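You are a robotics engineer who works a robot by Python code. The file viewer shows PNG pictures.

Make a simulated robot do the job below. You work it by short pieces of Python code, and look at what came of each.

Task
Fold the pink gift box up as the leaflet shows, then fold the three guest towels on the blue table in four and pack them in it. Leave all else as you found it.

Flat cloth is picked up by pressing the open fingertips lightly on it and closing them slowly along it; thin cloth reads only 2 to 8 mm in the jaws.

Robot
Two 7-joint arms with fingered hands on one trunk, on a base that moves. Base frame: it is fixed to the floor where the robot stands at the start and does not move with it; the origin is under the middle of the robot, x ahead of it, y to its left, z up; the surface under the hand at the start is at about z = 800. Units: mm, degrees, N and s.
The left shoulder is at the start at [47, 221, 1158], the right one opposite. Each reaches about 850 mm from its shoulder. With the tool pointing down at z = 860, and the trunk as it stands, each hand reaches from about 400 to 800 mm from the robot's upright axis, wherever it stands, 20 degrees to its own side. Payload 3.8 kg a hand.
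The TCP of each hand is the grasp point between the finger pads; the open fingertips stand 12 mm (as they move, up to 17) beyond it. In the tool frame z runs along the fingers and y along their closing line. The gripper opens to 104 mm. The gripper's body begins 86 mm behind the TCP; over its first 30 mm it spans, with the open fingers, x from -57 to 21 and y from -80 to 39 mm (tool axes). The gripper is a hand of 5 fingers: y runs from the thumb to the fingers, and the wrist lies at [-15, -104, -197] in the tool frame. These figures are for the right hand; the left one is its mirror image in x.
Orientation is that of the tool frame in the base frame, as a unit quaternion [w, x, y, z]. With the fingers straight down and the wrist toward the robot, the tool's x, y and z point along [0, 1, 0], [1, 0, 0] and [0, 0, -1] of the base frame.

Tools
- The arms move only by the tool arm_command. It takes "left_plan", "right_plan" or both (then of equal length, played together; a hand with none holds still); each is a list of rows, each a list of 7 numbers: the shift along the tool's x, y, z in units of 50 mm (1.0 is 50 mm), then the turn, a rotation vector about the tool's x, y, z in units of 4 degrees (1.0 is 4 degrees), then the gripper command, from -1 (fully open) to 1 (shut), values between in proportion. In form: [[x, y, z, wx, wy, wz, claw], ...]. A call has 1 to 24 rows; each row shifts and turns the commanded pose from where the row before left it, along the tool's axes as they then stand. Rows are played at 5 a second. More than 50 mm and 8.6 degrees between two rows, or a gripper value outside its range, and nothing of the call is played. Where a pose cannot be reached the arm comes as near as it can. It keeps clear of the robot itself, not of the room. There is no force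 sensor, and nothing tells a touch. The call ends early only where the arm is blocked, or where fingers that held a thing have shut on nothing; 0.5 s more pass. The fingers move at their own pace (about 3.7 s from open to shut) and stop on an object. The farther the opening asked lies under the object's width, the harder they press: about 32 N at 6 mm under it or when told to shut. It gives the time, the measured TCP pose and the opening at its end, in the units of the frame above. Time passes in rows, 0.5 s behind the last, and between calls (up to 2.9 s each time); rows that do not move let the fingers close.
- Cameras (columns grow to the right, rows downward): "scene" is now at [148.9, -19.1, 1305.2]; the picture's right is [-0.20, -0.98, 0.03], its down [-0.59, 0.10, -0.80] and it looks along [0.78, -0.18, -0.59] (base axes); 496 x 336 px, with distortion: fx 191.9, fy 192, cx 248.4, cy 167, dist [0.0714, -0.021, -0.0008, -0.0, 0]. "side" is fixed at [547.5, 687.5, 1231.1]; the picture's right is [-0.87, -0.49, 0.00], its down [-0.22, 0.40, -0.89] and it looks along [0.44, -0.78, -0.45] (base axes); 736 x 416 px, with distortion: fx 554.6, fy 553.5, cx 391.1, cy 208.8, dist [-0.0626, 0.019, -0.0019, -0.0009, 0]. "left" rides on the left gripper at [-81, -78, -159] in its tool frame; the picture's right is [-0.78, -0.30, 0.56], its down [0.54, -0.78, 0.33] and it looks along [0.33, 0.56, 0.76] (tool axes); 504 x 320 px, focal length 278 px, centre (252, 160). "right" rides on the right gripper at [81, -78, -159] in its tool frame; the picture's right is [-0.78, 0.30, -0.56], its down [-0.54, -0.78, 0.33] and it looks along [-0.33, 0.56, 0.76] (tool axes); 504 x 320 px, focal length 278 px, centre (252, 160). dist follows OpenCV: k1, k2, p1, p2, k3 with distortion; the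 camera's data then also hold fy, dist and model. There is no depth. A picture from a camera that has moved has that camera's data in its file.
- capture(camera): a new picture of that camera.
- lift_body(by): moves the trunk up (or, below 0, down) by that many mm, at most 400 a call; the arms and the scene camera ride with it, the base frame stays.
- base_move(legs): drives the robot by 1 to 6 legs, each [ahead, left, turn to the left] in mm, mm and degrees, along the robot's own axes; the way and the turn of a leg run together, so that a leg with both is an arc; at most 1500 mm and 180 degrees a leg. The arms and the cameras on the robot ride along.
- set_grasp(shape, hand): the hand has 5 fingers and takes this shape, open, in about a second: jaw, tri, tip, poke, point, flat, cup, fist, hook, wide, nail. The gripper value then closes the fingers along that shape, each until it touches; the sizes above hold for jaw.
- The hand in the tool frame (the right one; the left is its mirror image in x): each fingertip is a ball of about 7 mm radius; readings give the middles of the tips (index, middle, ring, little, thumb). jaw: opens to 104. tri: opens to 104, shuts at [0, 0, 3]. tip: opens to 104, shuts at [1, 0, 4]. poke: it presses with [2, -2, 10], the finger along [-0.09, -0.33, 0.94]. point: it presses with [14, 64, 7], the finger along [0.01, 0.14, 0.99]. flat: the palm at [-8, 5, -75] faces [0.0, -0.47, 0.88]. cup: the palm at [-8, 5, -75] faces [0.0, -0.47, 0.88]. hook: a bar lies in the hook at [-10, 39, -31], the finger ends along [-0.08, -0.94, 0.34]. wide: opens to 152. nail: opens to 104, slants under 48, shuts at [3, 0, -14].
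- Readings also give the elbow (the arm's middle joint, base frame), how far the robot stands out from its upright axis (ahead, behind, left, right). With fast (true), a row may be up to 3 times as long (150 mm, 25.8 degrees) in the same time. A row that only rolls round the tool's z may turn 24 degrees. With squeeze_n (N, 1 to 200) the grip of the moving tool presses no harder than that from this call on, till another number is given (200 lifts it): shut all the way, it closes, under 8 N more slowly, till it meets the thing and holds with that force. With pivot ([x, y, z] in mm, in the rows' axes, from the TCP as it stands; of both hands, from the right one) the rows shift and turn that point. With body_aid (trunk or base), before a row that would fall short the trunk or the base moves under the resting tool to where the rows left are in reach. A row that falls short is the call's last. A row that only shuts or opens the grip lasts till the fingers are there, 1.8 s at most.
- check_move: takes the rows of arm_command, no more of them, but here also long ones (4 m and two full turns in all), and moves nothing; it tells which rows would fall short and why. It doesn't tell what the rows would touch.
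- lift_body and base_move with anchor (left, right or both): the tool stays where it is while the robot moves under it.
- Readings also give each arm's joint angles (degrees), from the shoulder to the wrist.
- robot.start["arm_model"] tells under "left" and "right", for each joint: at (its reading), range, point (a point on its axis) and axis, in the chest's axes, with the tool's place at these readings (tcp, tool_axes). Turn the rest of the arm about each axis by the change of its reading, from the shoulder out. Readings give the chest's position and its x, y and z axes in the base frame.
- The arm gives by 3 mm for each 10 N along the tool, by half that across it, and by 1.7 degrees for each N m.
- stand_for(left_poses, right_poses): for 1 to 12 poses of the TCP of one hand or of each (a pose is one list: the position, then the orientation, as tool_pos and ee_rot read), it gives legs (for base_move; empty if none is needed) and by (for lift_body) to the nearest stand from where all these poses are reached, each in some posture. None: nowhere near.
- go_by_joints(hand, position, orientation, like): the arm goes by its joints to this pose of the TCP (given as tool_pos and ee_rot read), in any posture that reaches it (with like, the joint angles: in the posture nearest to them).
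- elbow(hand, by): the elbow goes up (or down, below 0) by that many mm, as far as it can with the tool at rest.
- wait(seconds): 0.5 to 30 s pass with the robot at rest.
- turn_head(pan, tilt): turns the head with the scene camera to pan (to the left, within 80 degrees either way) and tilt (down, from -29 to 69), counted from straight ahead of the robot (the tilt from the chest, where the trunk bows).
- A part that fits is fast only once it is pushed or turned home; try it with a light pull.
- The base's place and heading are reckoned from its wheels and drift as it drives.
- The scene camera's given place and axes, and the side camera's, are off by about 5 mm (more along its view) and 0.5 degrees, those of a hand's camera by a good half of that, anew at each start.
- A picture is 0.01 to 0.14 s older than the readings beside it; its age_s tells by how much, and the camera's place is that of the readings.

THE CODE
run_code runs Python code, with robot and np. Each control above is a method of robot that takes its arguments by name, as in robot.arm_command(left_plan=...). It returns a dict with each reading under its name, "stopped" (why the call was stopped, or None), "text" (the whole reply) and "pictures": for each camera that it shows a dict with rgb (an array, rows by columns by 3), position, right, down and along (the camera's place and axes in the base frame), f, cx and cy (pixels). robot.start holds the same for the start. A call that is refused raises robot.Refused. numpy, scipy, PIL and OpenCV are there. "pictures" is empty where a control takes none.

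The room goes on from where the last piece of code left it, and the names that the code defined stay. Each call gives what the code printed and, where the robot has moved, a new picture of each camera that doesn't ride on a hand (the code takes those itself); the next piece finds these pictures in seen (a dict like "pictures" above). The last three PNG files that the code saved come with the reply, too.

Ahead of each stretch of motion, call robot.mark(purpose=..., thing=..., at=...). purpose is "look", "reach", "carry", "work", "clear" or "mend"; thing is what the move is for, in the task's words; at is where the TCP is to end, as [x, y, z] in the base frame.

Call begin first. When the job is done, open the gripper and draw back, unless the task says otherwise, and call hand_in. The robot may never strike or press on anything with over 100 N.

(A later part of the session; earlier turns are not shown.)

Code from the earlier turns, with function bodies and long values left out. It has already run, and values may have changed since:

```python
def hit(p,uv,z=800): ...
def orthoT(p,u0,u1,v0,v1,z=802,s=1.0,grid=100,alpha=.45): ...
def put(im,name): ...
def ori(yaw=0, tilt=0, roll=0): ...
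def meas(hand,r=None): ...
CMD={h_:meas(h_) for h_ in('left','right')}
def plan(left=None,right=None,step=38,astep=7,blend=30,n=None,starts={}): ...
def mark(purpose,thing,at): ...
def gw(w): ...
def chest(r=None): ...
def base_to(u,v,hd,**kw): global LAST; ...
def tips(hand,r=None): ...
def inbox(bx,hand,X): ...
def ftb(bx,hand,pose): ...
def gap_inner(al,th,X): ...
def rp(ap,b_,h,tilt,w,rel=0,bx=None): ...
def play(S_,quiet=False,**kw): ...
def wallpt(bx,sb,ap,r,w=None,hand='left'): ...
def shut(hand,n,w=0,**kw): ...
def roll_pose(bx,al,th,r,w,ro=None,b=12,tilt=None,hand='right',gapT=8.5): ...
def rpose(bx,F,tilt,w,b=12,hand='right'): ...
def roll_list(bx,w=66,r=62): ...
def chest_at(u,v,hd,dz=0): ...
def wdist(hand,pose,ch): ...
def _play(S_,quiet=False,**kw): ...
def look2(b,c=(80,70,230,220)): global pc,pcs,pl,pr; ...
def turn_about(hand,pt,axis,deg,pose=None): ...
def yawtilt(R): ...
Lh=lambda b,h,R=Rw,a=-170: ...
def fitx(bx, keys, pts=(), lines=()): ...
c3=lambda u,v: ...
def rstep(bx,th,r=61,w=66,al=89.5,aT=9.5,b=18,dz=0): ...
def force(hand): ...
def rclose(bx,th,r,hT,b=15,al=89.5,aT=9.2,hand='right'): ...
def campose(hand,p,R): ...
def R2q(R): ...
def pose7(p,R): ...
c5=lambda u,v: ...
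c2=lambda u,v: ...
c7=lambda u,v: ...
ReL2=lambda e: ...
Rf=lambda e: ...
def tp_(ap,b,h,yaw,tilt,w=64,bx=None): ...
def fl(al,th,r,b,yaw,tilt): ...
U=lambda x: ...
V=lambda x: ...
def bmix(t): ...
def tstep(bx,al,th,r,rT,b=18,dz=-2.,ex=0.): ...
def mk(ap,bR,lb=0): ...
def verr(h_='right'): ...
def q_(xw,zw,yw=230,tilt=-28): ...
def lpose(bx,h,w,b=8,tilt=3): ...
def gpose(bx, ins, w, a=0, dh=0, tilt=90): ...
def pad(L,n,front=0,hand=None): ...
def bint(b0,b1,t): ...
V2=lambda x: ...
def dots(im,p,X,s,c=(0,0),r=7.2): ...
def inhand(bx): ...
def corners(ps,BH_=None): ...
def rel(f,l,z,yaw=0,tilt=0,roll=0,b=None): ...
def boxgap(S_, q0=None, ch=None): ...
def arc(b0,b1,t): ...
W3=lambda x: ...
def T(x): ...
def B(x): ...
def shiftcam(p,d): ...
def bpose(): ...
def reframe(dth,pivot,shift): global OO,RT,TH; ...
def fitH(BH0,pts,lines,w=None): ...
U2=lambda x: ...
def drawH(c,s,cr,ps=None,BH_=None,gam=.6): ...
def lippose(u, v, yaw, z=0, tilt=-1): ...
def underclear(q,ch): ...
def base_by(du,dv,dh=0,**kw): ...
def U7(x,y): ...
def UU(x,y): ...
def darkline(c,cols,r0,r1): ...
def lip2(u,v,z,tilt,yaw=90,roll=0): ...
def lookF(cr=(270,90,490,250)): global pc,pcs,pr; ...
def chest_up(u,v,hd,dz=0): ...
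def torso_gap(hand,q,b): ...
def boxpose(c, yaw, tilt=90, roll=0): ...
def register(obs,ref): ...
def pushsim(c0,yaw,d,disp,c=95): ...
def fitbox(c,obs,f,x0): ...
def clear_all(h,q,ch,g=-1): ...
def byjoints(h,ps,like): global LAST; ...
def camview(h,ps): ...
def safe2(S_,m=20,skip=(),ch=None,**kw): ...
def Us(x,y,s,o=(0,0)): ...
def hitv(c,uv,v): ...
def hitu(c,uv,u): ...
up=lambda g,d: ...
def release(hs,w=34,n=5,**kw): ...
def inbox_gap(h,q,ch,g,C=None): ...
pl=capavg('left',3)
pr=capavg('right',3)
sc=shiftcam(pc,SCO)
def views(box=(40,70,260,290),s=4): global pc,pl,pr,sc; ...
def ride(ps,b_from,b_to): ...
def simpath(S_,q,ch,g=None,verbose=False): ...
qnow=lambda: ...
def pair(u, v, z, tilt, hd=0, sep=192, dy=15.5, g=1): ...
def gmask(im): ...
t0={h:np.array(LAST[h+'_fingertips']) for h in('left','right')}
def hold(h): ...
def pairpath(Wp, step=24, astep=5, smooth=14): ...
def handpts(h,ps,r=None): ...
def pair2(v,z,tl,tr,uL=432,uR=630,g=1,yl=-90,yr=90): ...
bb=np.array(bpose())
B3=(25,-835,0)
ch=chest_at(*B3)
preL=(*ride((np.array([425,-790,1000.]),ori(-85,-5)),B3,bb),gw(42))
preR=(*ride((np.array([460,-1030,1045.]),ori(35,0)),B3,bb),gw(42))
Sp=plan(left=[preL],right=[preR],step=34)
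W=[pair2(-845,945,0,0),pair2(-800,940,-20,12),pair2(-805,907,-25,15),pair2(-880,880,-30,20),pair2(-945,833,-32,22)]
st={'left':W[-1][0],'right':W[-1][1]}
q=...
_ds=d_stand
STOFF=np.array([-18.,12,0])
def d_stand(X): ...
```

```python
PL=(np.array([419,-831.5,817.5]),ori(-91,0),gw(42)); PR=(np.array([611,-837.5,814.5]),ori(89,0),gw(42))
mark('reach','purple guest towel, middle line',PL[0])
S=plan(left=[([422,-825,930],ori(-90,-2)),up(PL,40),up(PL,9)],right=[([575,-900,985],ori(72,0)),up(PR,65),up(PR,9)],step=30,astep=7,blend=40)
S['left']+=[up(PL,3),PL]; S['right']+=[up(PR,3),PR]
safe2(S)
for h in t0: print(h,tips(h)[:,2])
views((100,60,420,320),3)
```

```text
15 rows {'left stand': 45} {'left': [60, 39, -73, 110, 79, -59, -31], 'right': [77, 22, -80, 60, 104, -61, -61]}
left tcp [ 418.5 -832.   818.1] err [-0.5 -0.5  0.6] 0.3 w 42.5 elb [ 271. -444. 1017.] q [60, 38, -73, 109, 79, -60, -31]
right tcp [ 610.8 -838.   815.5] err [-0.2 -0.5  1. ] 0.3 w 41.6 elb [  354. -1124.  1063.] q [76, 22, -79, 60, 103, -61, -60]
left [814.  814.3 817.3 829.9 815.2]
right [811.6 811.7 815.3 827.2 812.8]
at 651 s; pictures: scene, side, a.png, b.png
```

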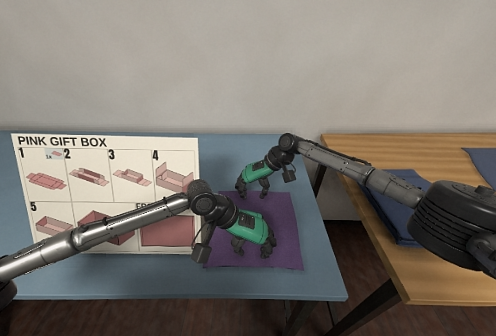

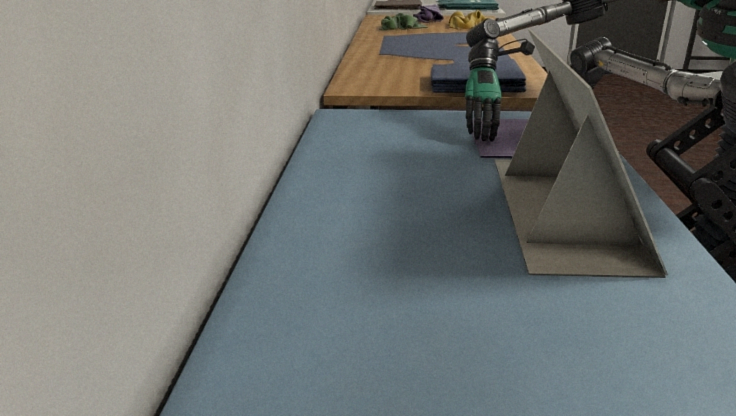

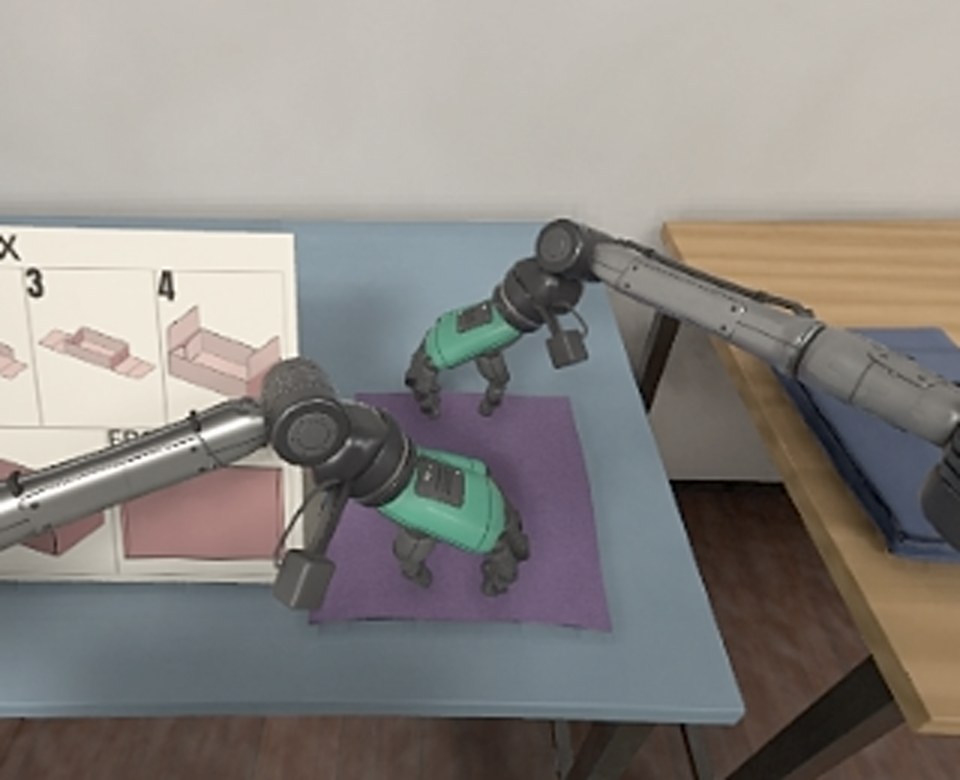

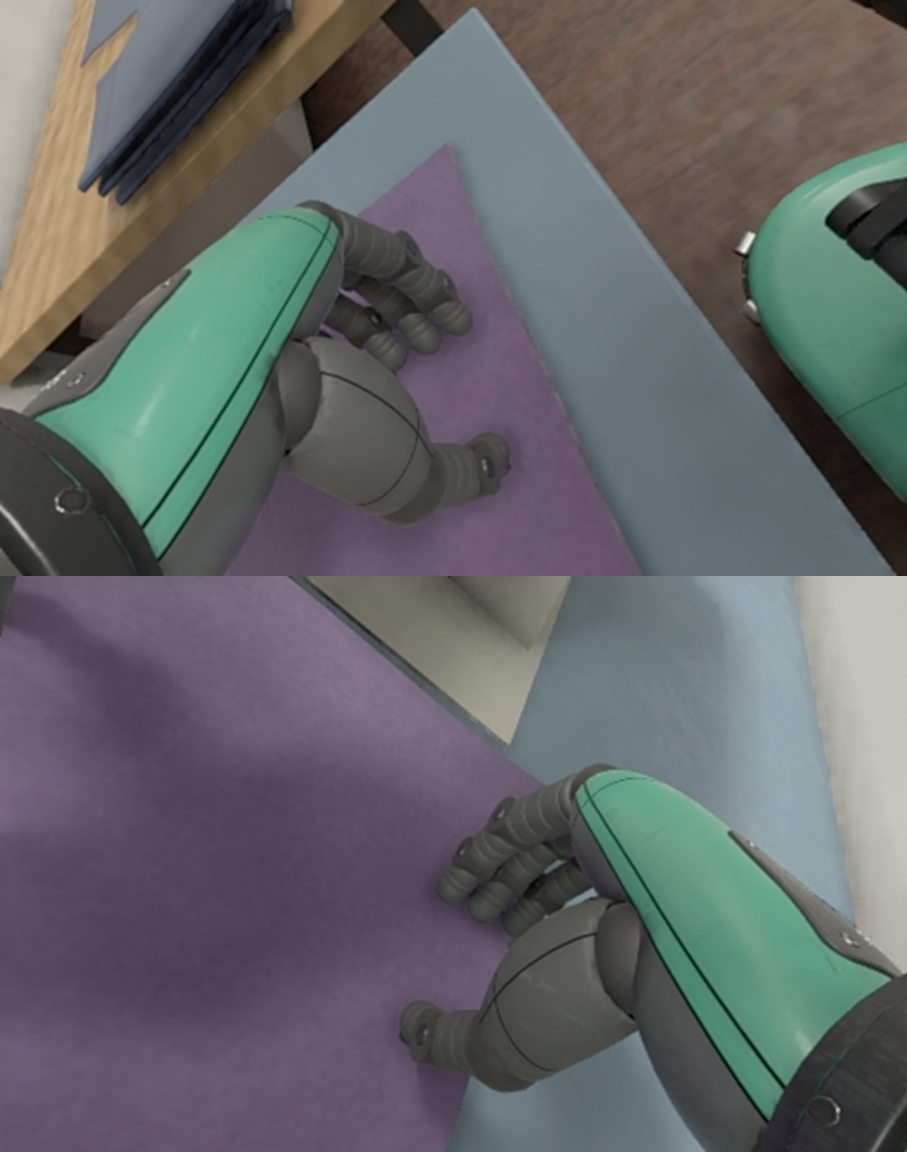

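```python
PL=(PL[0]+[0,0,-1.5],ori(-91,1),gw(42)); PR=(PR[0]+[0,0,-.8],ori(89,1),gw(42))
mark('work','purple guest towel, first fold',PL[0]+[0,0,130])
play({'left':[PL]+[(PL[0],PL[1],1)]*2,'right':[PR]+[(PR[0],PR[1],1)]*2},squeeze_n=10)
print(hold('left'),hold('right'))
views((100,60,420,320),3)
```

```text
left tcp [ 419.3 -832.8  818.4] err [ 0.3 -1.3  2.4] 0.2 w 0.0 elb [ 269. -442. 1016.] q [59, 39, -72, 110, 79, -59, -32]
right tcp [ 610.6 -837.6  815.6] err [-0.4 -0.1  1.9] 0.2 w 0.0 elb [  353. -1126.  1061.] q [76, 22, -78, 60, 104, -61, -61]
(np.float64(17.3), [[-7.0, 5.0, 4.0], [11.0, 4.0, 4.0], [28.0, 0.0, 1.0], [43.0, 1.0, -12.0], [-0.0, -11.0, 4.0]]) (np.float64(16.7), [[7.0, 4.0, 4.0], [-11.0, 4.0, 5.0], [-26.0, 0.0, -0.0], [-43.0, 1.0, -11.0], [-0.0, -11.0, 5.0]])
at 654 s; pictures: scene, side, a.png, b.png
```

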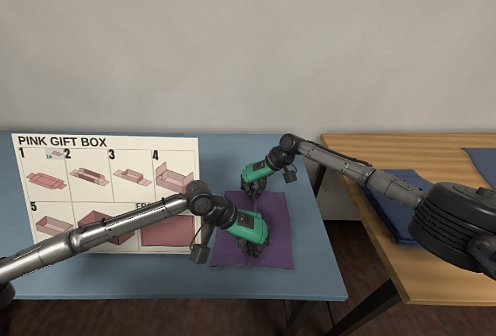

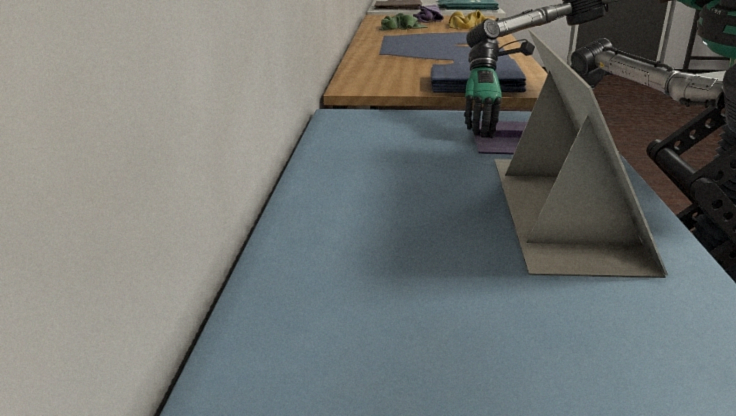

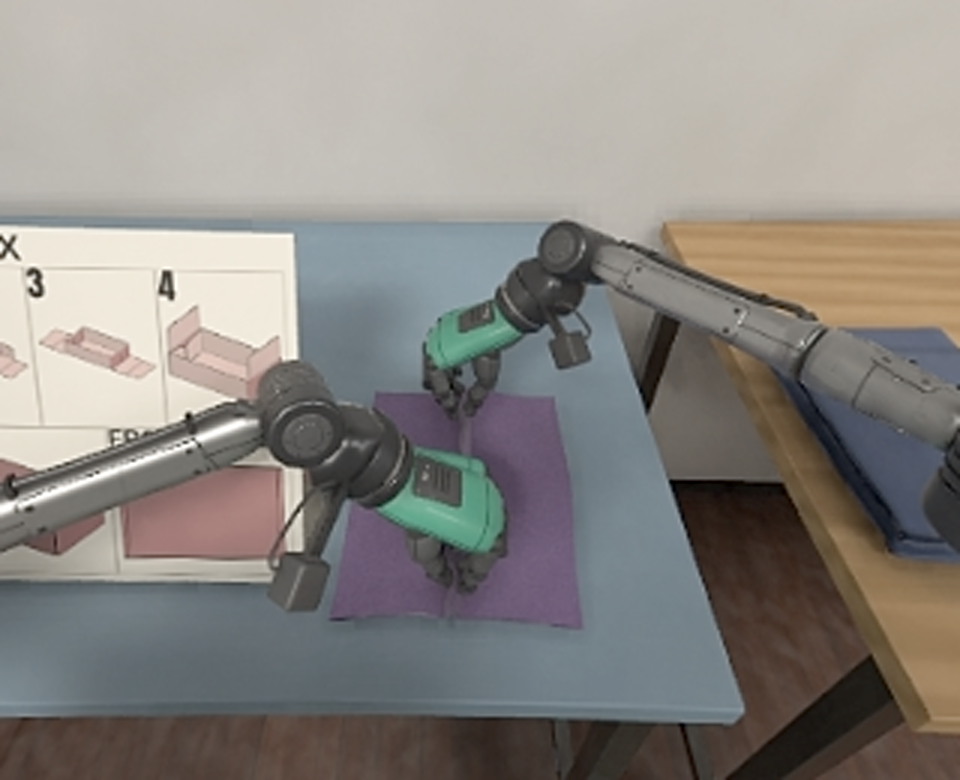

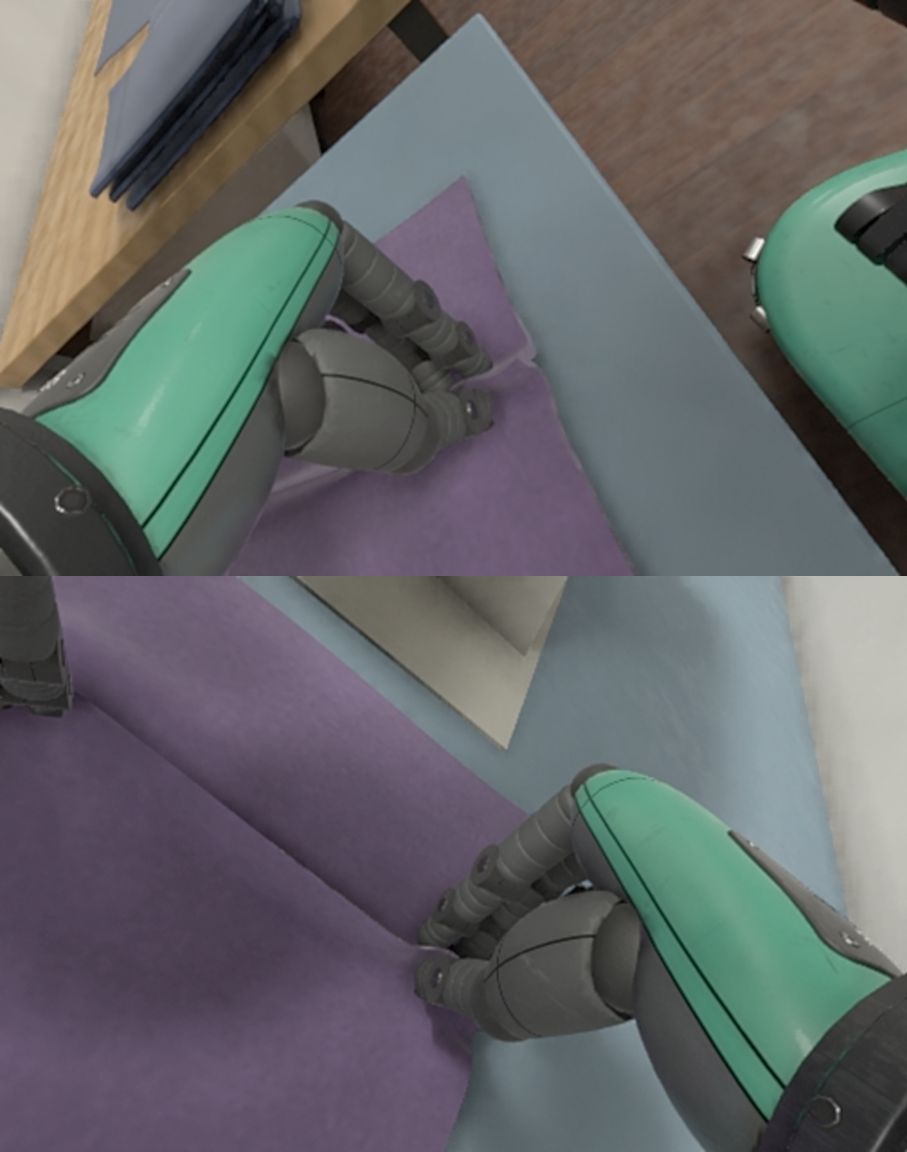

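```python
def smoothpath(Wp,wts,smooth=.6):
    Wp=np.array(Wp,float); c=np.abs(np.diff(Wp,axis=0))/wts; c=np.maximum(np.linalg.norm(c[:,:2],axis=1),c[:,2:].max(1)); s=np.r_[0,np.cumsum(c)]
    n=int(np.ceil(s[-1]+1)); t=np.linspace(0,1,n+1)[1:]; a=min(.3,1.2/n)
    f=np.where(t<a,t*t/(2*a),np.where(t>1-a,1-a-(1-t)**2/(2*a),t-a/2))/(1-a); ss=f*s[-1]; hw=np.minimum(smooth,np.minimum(ss,s[-1]-ss))
    return np.array([[np.interp(x+np.linspace(-w,w,7),s,Wp[:,k]).mean() for k in range(Wp.shape[1])] for x,w in zip(ss,hw)])
def pp2(Wp):
    Q=smoothpath(Wp,[22,22,5,5,10])
    return {'left':[(np.array([419+k,v+3,z+1.2]),ori(-91,tl),1) for v,z,tl,tr,k in Q],'right':[(np.array([611-k,v-3,z-1.2]),ori(89,tr),1) for v,z,tl,tr,k in Q]}
S=pp2([[-834.5,815,1,1,0],[-834.5,850,0,0,1.5],[-832,925,-6,4,2],[-810,945,-18,14,2]])
safe2(S); print(hold('left'),hold('right'))
views((100,60,420,320),3)
```

```text
9 rows {'left stand': 47} {'left': [80, 32, -71, 112, 85, -86, -16], 'right': [80, 27, -70, 69, 112, -64, -57]}
left tcp [ 420.7 -807.8  945.8] err [-0.3 -0.8 -0.4] 0.4 w 0.0 elb [ 324. -470. 1090.] q [80, 32, -71, 112, 85, -86, -16]
right tcp [ 608.7 -813.5  944.7] err [-0.3 -0.5  0.9] 0.2 w 0.0 elb [  352. -1151.  1087.] q [80, 27, -69, 70, 112, -64, -57]
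(np.float64(15.8), [[-7.0, 4.0, 4.0], [12.0, 3.0, 4.0], [28.0, 0.0, 1.0], [43.0, 1.0, -12.0], [-0.0, -11.0, 5.0]]) (np.float64(16.5), [[6.0, 5.0, 5.0], [-11.0, 4.0, 5.0], [-26.0, 0.0, -0.0], [-43.0, 1.0, -11.0], [-0.0, -11.0, 4.0]])
at 657 s; pictures: scene, side, a.png, b.png
```

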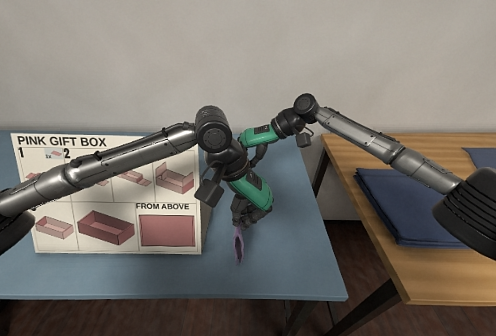

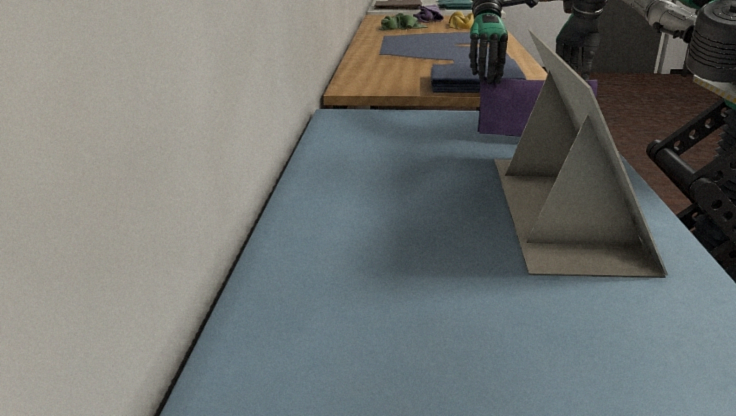

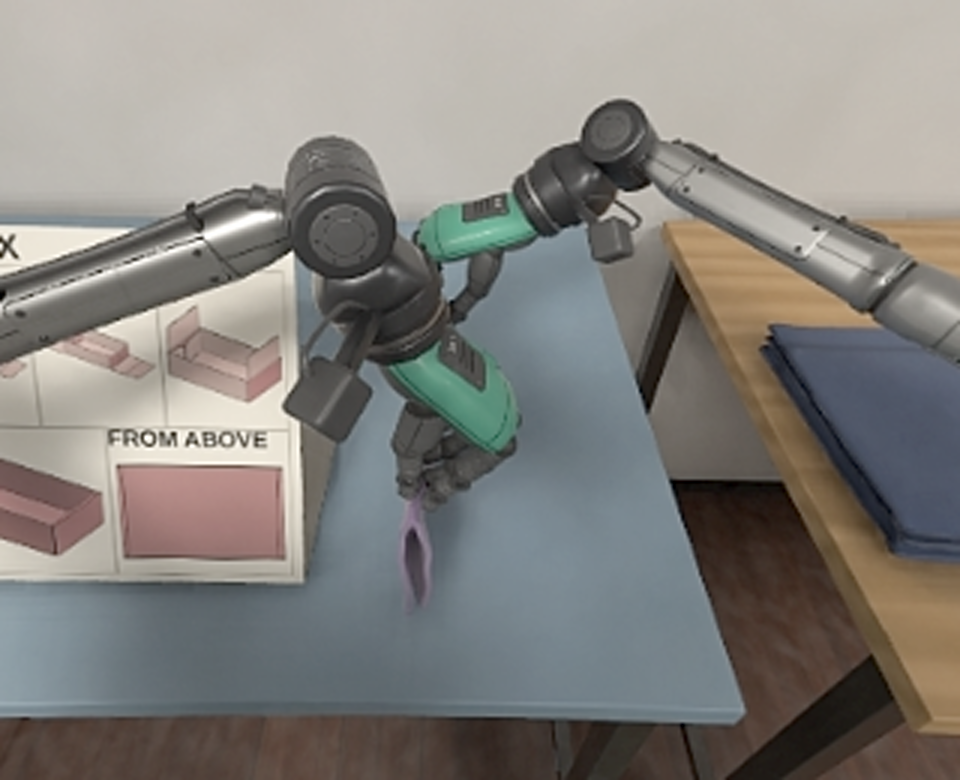

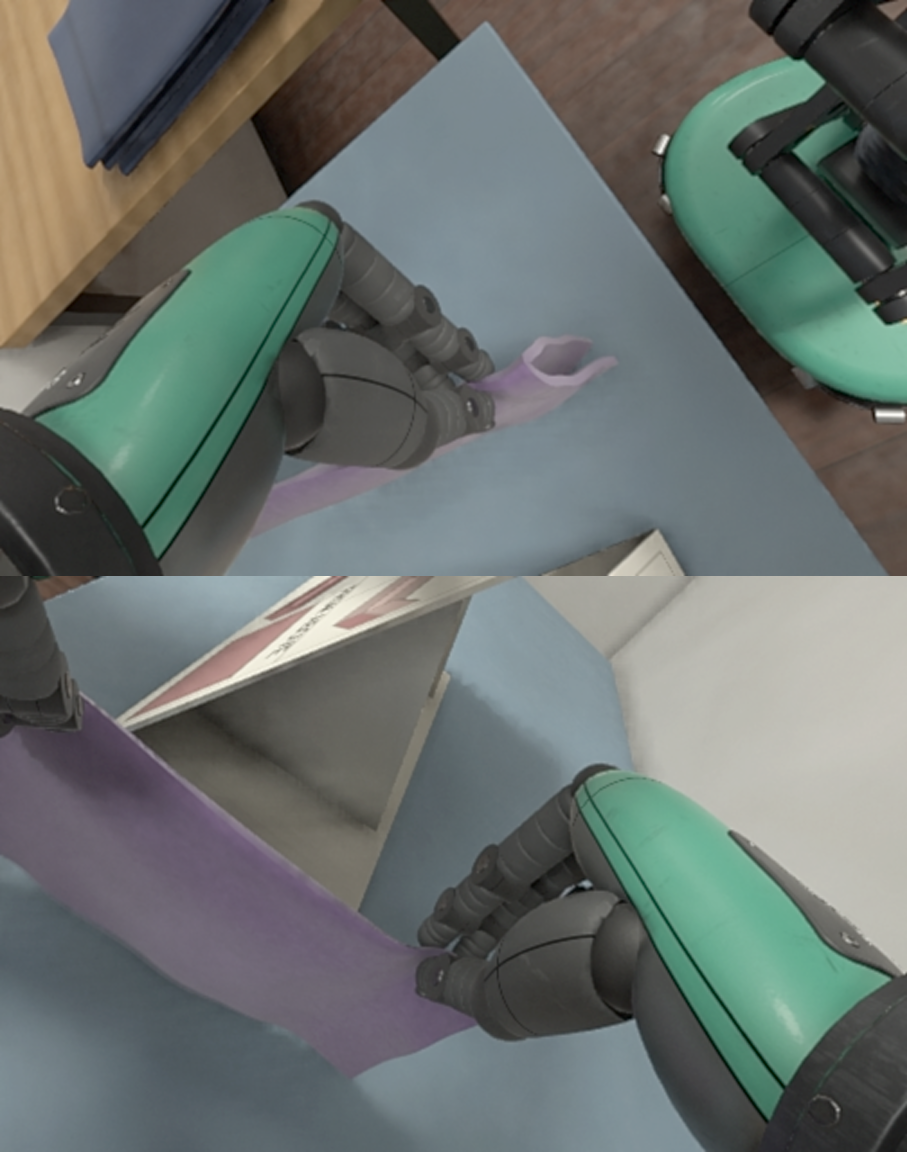

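```python
S=pp2([[-810,945,-18,14,2],[-812,912,-24,18,2],[-850,899,-28,21,2],[-885,880,-30,23,2],[-922,846,-32,24,2],[-955,830,-32,24,2]])
mark('work','purple guest towel, lay the first fold',S['left'][-1][0])
safe2(S); print(hold('left'),hold('right')); print(tips('left')[:,2],tips('right')[:,2])
views((100,60,420,320),3)
```

```text
11 rows {} {'left': [78, -4, -87, 78, 71, -85, -11], 'right': [62, 37, -59, 57, 125, -71, -89]}
left tcp [ 420.6 -952.5  831.5] err [-0.4 -0.5  0.3] 0.2 w 0.0 elb [ 349. -651. 1063.] q [78, -4, -87, 78, 71, -85, -11]
right tcp [ 608.6 -958.8  829.2] err [-0.4 -0.8  0.4] 0.2 w 0.0 elb [  303. -1200.  1029.] q [62, 37, -59, 57, 125, -71, -89]
(np.float64(15.7), [[-6.0, 4.0, 3.0], [11.0, 2.0, 4.0], [28.0, 0.0, 1.0], [43.0, 1.0, -12.0], [-0.0, -11.0, 5.0]]) (np.float64(16.5), [[6.0, 5.0, 5.0], [-11.0, 4.0, 5.0], [-26.0, 0.0, -0.0], [-43.0, 1.0, -11.0], [-0.0, -11.0, 4.0]])
[826.7 826.9 830.7 840.9 833.3] [826.6 826.3 829.2 840.  821.1]
at 659 s; pictures: scene, side, a.png, b.png
```

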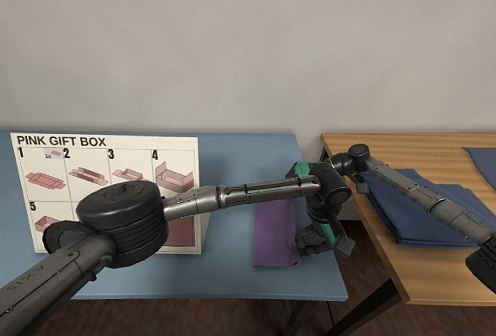

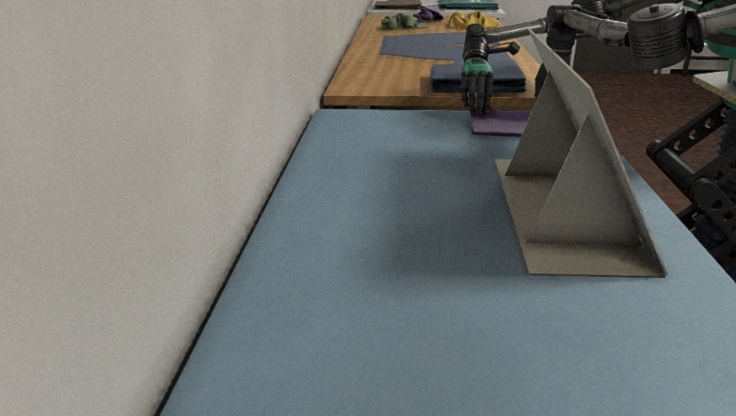

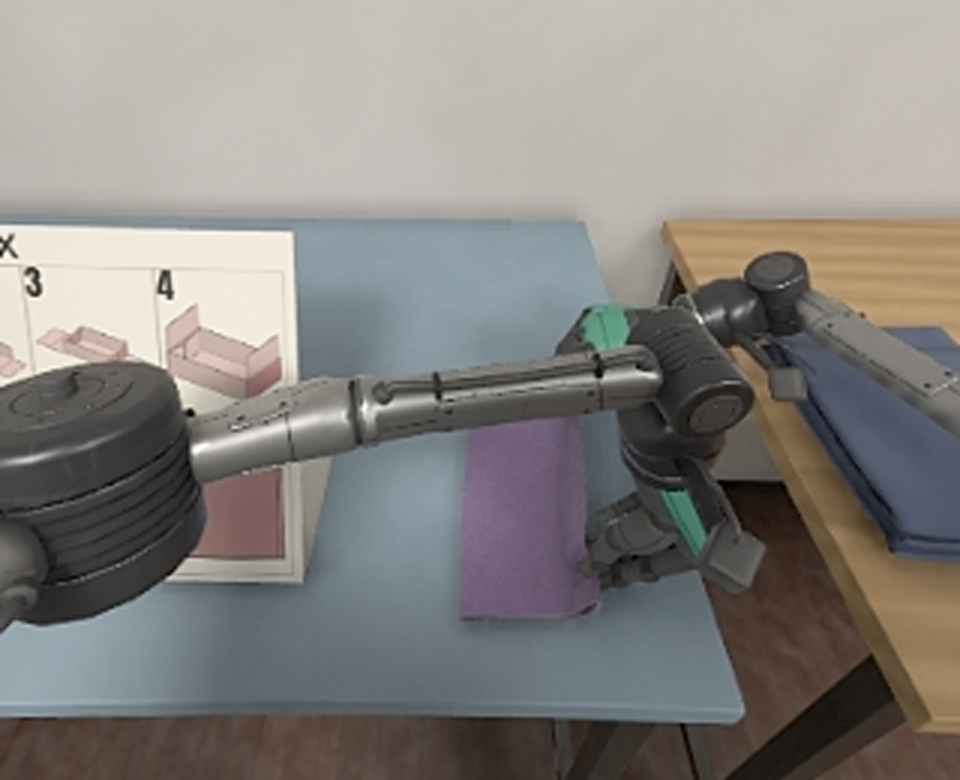

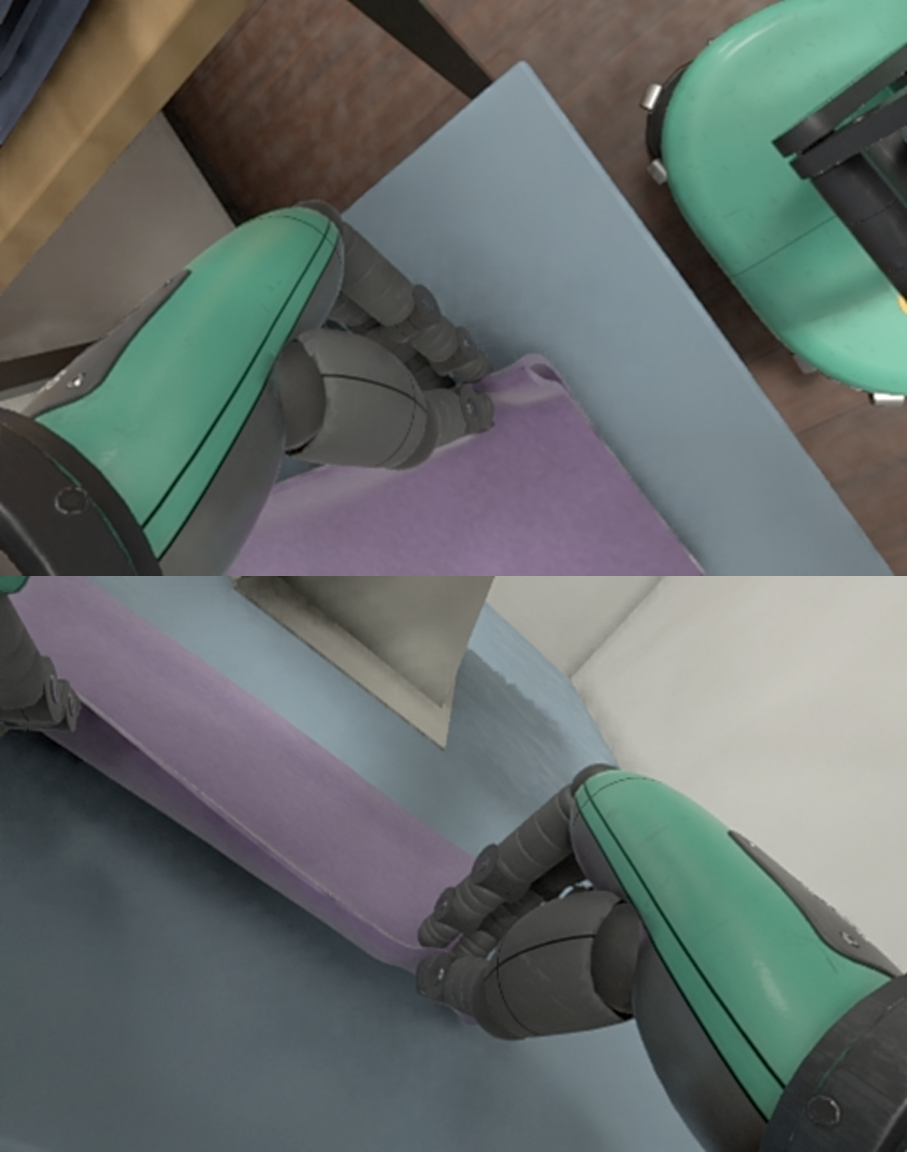

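```python
mark('clear','purple guest towel',[515,-905,920])
S={}
for h,sg,dz in (('left',-1,-4),('right',1,-4)):
    p_=CMD[h][0]+[0,-3,dz]; R_=CMD[h][1]
    S[h]=[(p_,R_,1)]+[(p_+sg*R_[:,1]*14*k,R_,gw(34)) for k in (.1,.4,.75,1,1)]
st={h:S[h][-1] for h in S}
S2=plan(left=[(st['left'][0]+[0,-28,10],st['left'][1]),([440,-965,900],ori(-72,-22),gw(48)),([505,-908,922],ori(-8,-2),gw(66))],right=[(st['right'][0]+[0,-28,10],st['right'][1]),([600,-1020,915],ori(80,18)),([520,-1120,1010],ori(55,8)),([452,-1160,1045],ori(38,0),gw(42))],starts=st,step=30,blend=15)
for h in S: S[h]+=S2[h]
safe2(S)
views((100,60,420,320),3)
put(np.hstack([orthoT(p_,350,700,-1030,-780,z=z_,s=2,grid=50,alpha=.3) for p_,z_ in ((pl,812),(pr,809.5),(sc,809))]),'c.png')
```

```text
21 rows {'arms': 58} {'left': [78, 13, -78, 103, 39, -91, 72], 'right': [73, 101, -53, 122, 110, -62, -16]}
left tcp [ 505.  -908.6  921.9] err [-0.  -0.6 -0.1] 0.1 w 66.3 elb [ 357. -556. 1099.] q [85, 14, -84, 103, 44, -87, 77]
right tcp [  451.7 -1160.4  1045.9] err [-0.3 -0.4  0.9] 0.1 w 40.7 elb [   71. -1341.  1192.] q [71, 102, -52, 122, 110, -62, -16]
at 664 s; pictures: scene, side, a.png, b.png, c.png
```

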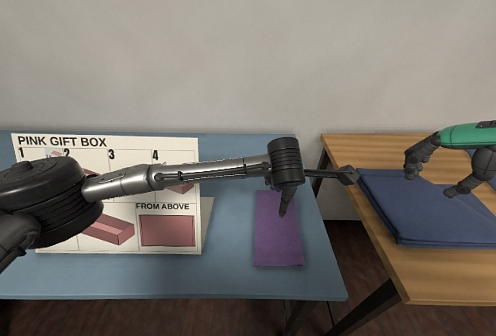

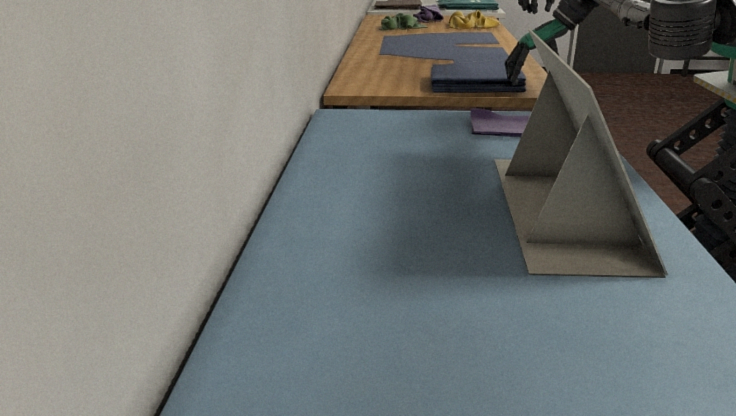

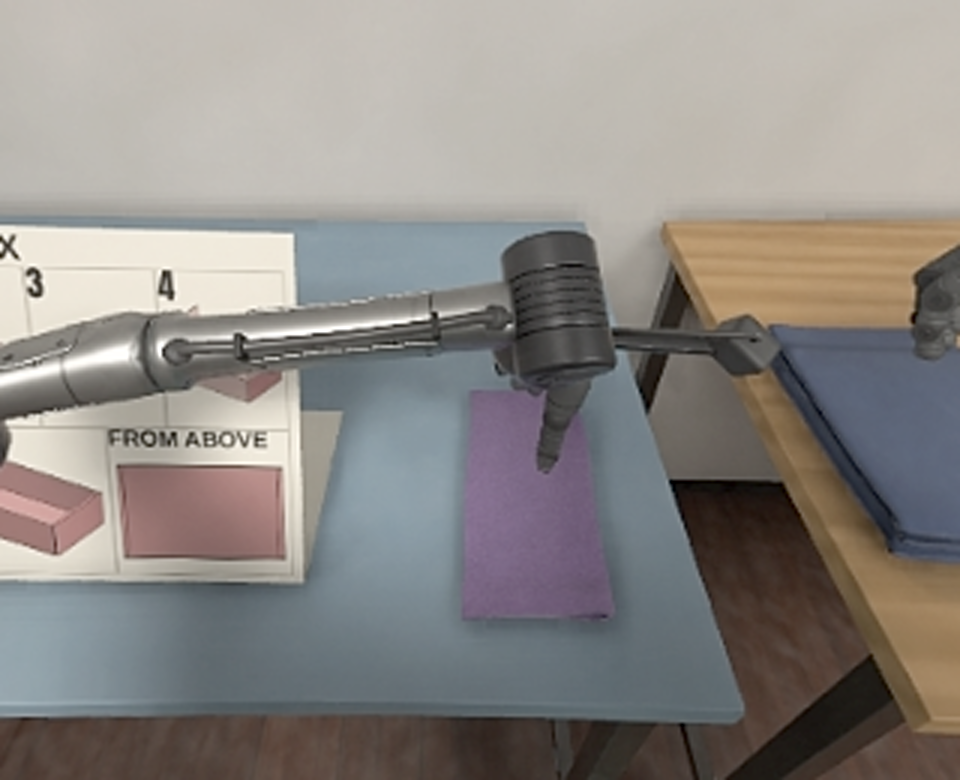

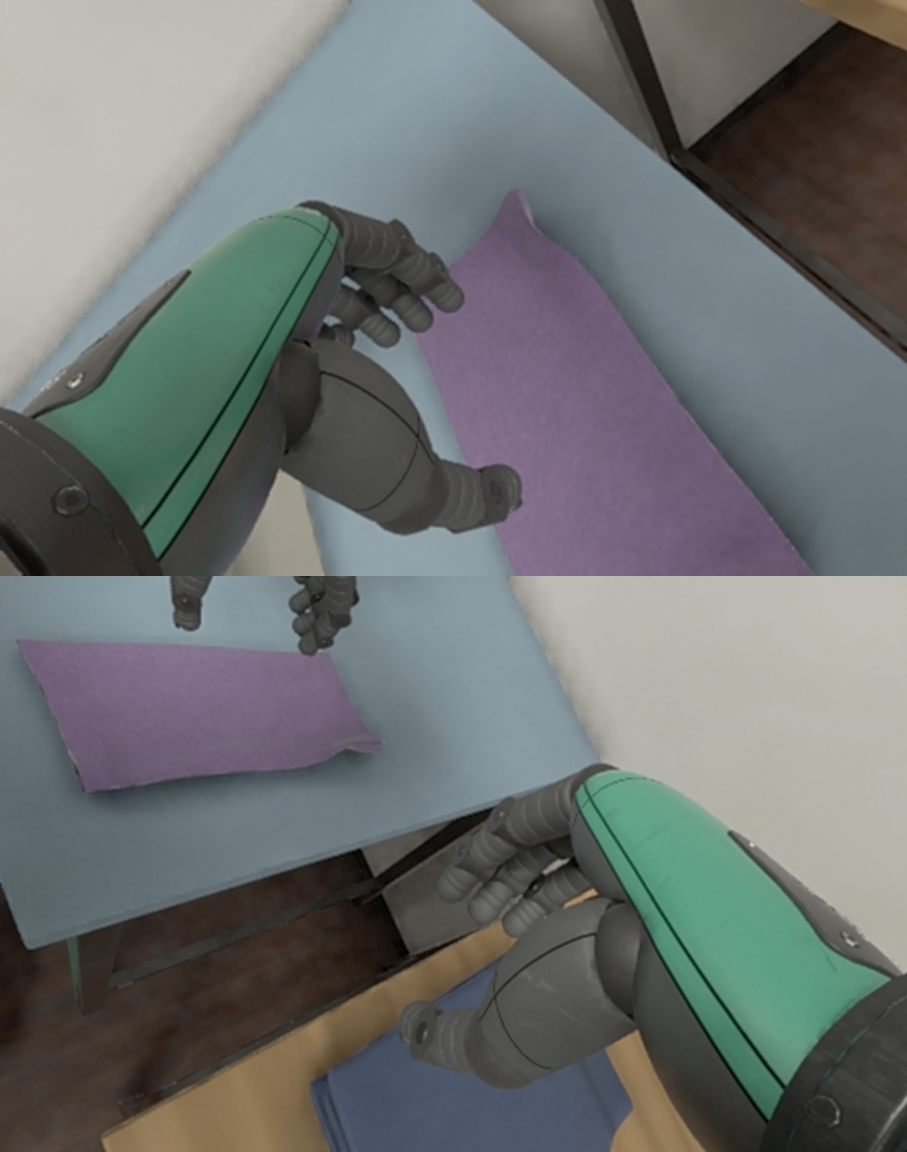

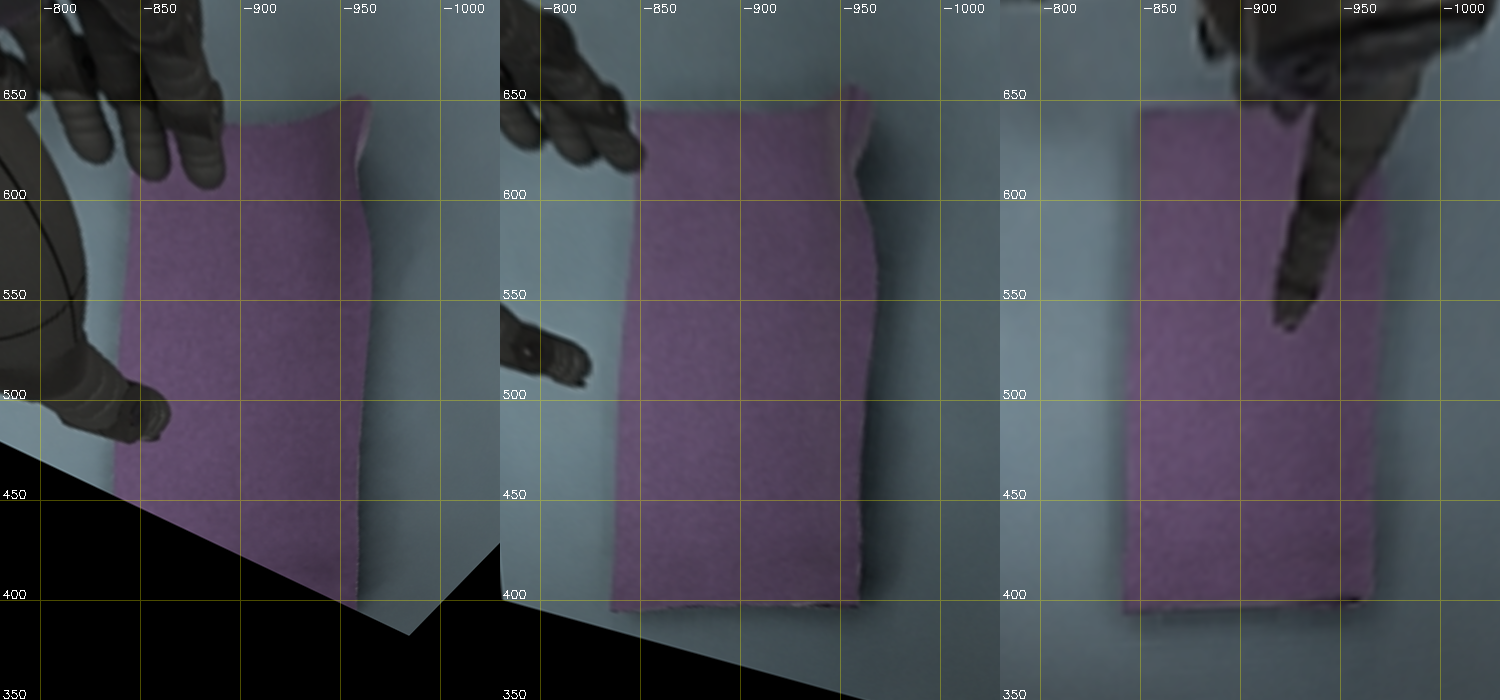

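```python
P2=(np.array([514,-913,819.3]),ori(-2.5,0),gw(66))
mark('reach','purple guest towel, middle of the strip',P2[0])
S=plan(left=[up(P2,35),up(P2,10)],step=24,blend=12); S['left']+=[up(P2,4),P2]
safe2(S); print(tips('left')[:,2])
err=meas('left')[0][2]-P2[0][2]; print(err)
if err>1.2:
    mark('work','purple guest towel, second fold',P2[0]+[0,0,150])
    play({'left':[(P2[0],P2[1],1)]*2},squeeze_n=12); print(hold('left'))
views((100,60,420,320),3)
```

```text
7 rows {} {'left': [77, 11, -93, 95, 32, -81, 86]}
left tcp [ 514.1 -913.6  820.6] err [ 0.1 -0.6  1.3] 0.1 w 66.6 elb [ 346. -573. 1055.] q [77, 11, -93, 95, 32, -81, 86]
right tcp [  451.2 -1160.9  1045.5] err [-0.8 -0.9  0.5] 0.2 w 40.7 elb [   71. -1341.  1192.] q [71, 102, -52, 122, 110, -62, -16]
[817.2 816.5 821.5 833.  817.5]
1.3000000000000682
left tcp [ 514.1 -913.6  821.3] err [ 0.1 -0.6  2. ] 0.1 w 0.0 elb [ 346. -573. 1055.] q [77, 11, -93, 95, 32, -81, 86]
right tcp [  451.1 -1160.8  1045.6] err [-0.9 -0.8  0.6] 0.2 w 40.7 elb [   71. -1341.  1192.] q [71, 102, -52, 122, 110, -62, -16]
(np.float64(22.0), [[-8.0, 3.0, 4.0], [10.0, 5.0, 4.0], [28.0, 1.0, -1.0], [43.0, 3.0, -11.0], [-0.0, -17.0, 4.0]])
at 670 s; pictures: scene, side, a.png, b.png
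```

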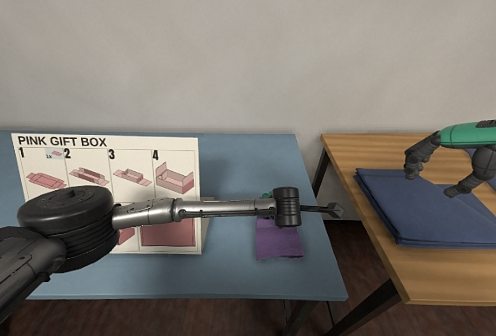

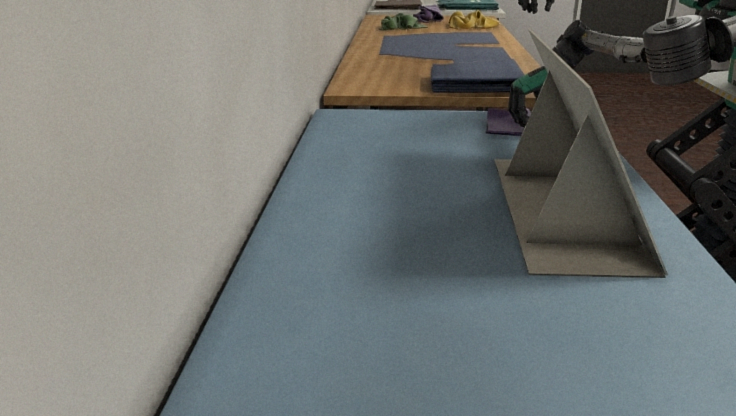

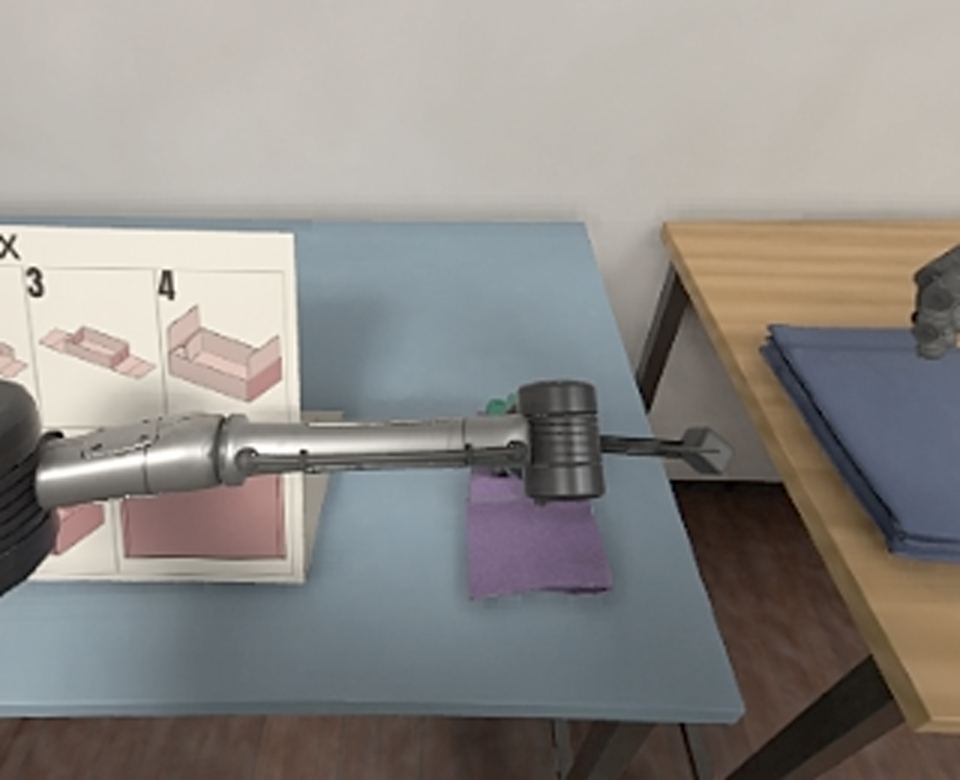

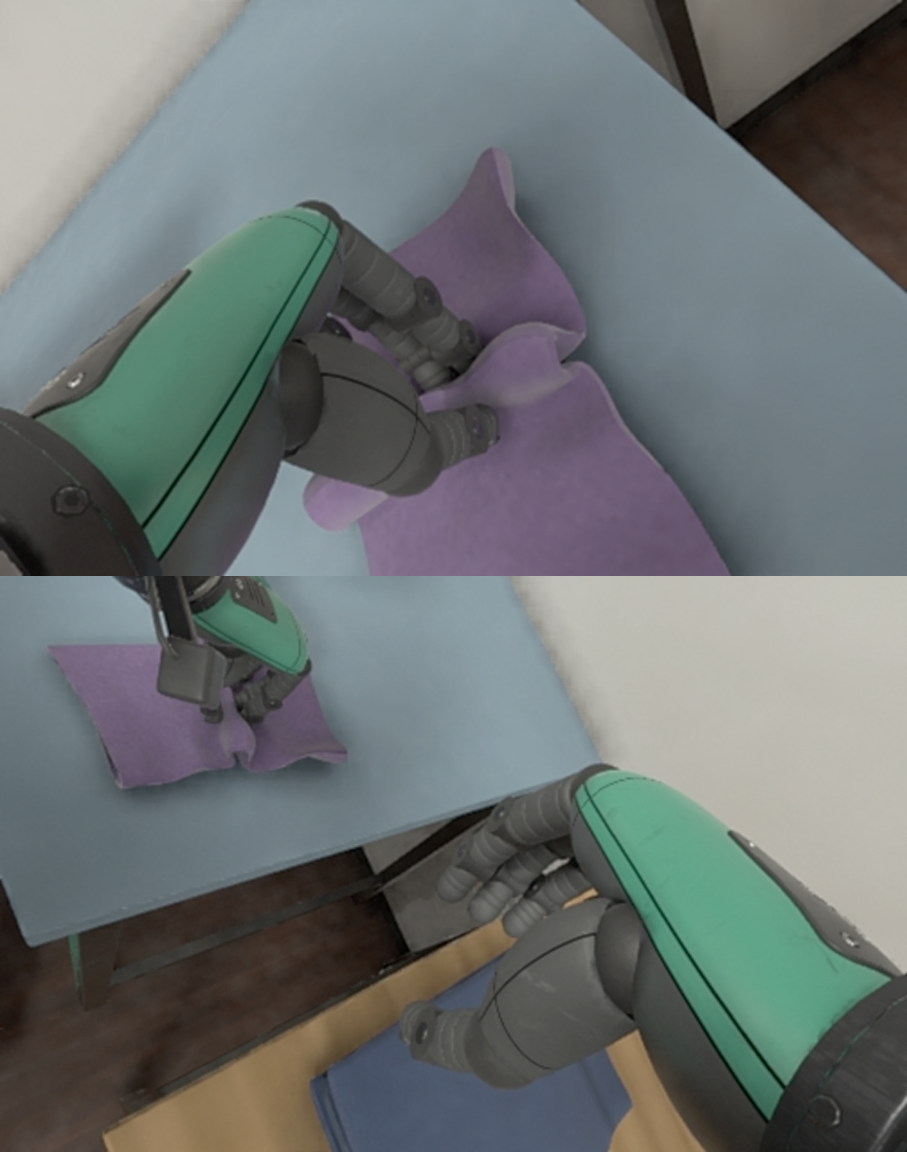

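```python
mark('carry','purple guest towel to the pink gift box',[400,-850,1075])
S=plan(left=[([514,-913,870],ori(-2.5,0)),([505,-908,965],ori(-12,0)),([400,-850,1075],ori(-90,-8))],step=28,astep=7,blend=40)
q=safe2(S,dry=True); bb=np.array(bpose()); B4=(18,-92,5)
for t in np.linspace(0,1,9):
    b_=bb+(np.array(B4)-bb)*t; c_h=chest_at(*b_); p_=ride(S['left'][-1],bb,b_)[0]
    print({h:clear_all(h,q[h],c_h,0)['stand'] for h in q},round(d_stand(np.array([p_+[75,0,-105],p_+[40,0,-125]])).min()),clear_all('left',q['left'],c_h,0)['wall'])
play(S); print(hold('left'))
views((100,60,420,320),3)
```

```text
17 rows {} {'left': [92, 29, -64, 111, 99, -85, -8]}
{'left': 181, 'right': 423} 148 936
{'left': 139, 'right': 330} 61 842
{'left': 113, 'right': 239} 37 748
{'left': 115, 'right': 152} 39 654
{'left': 116, 'right': 77} 40 559
{'left': 117, 'right': 43} 41 465
{'left': 118, 'right': 42} 43 371
{'left': 128, 'right': 41} 93 277
{'left': 185, 'right': 40} 183 183
left tcp [ 400.2 -850.8 1075.4] err [ 0.2 -0.8  0.4] 0.2 w 0.0 elb [ 340. -485. 1149.] q [92, 28, -63, 112, 99, -86, -8]
right tcp [  451.7 -1161.3  1045. ] err [-0.3 -1.3  0. ] 0.2 w 40.8 elb [   72. -1342.  1189.] q [75, 101, -55, 122, 110, -63, -16]
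(np.float64(21.1), [[-7.0, 5.0, 5.0], [10.0, 3.0, 4.0], [28.0, 0.0, -1.0], [43.0, 3.0, -11.0], [-4.0, -16.0, 4.0]])
at 674 s; pictures: scene, side, a.png, b.png
```

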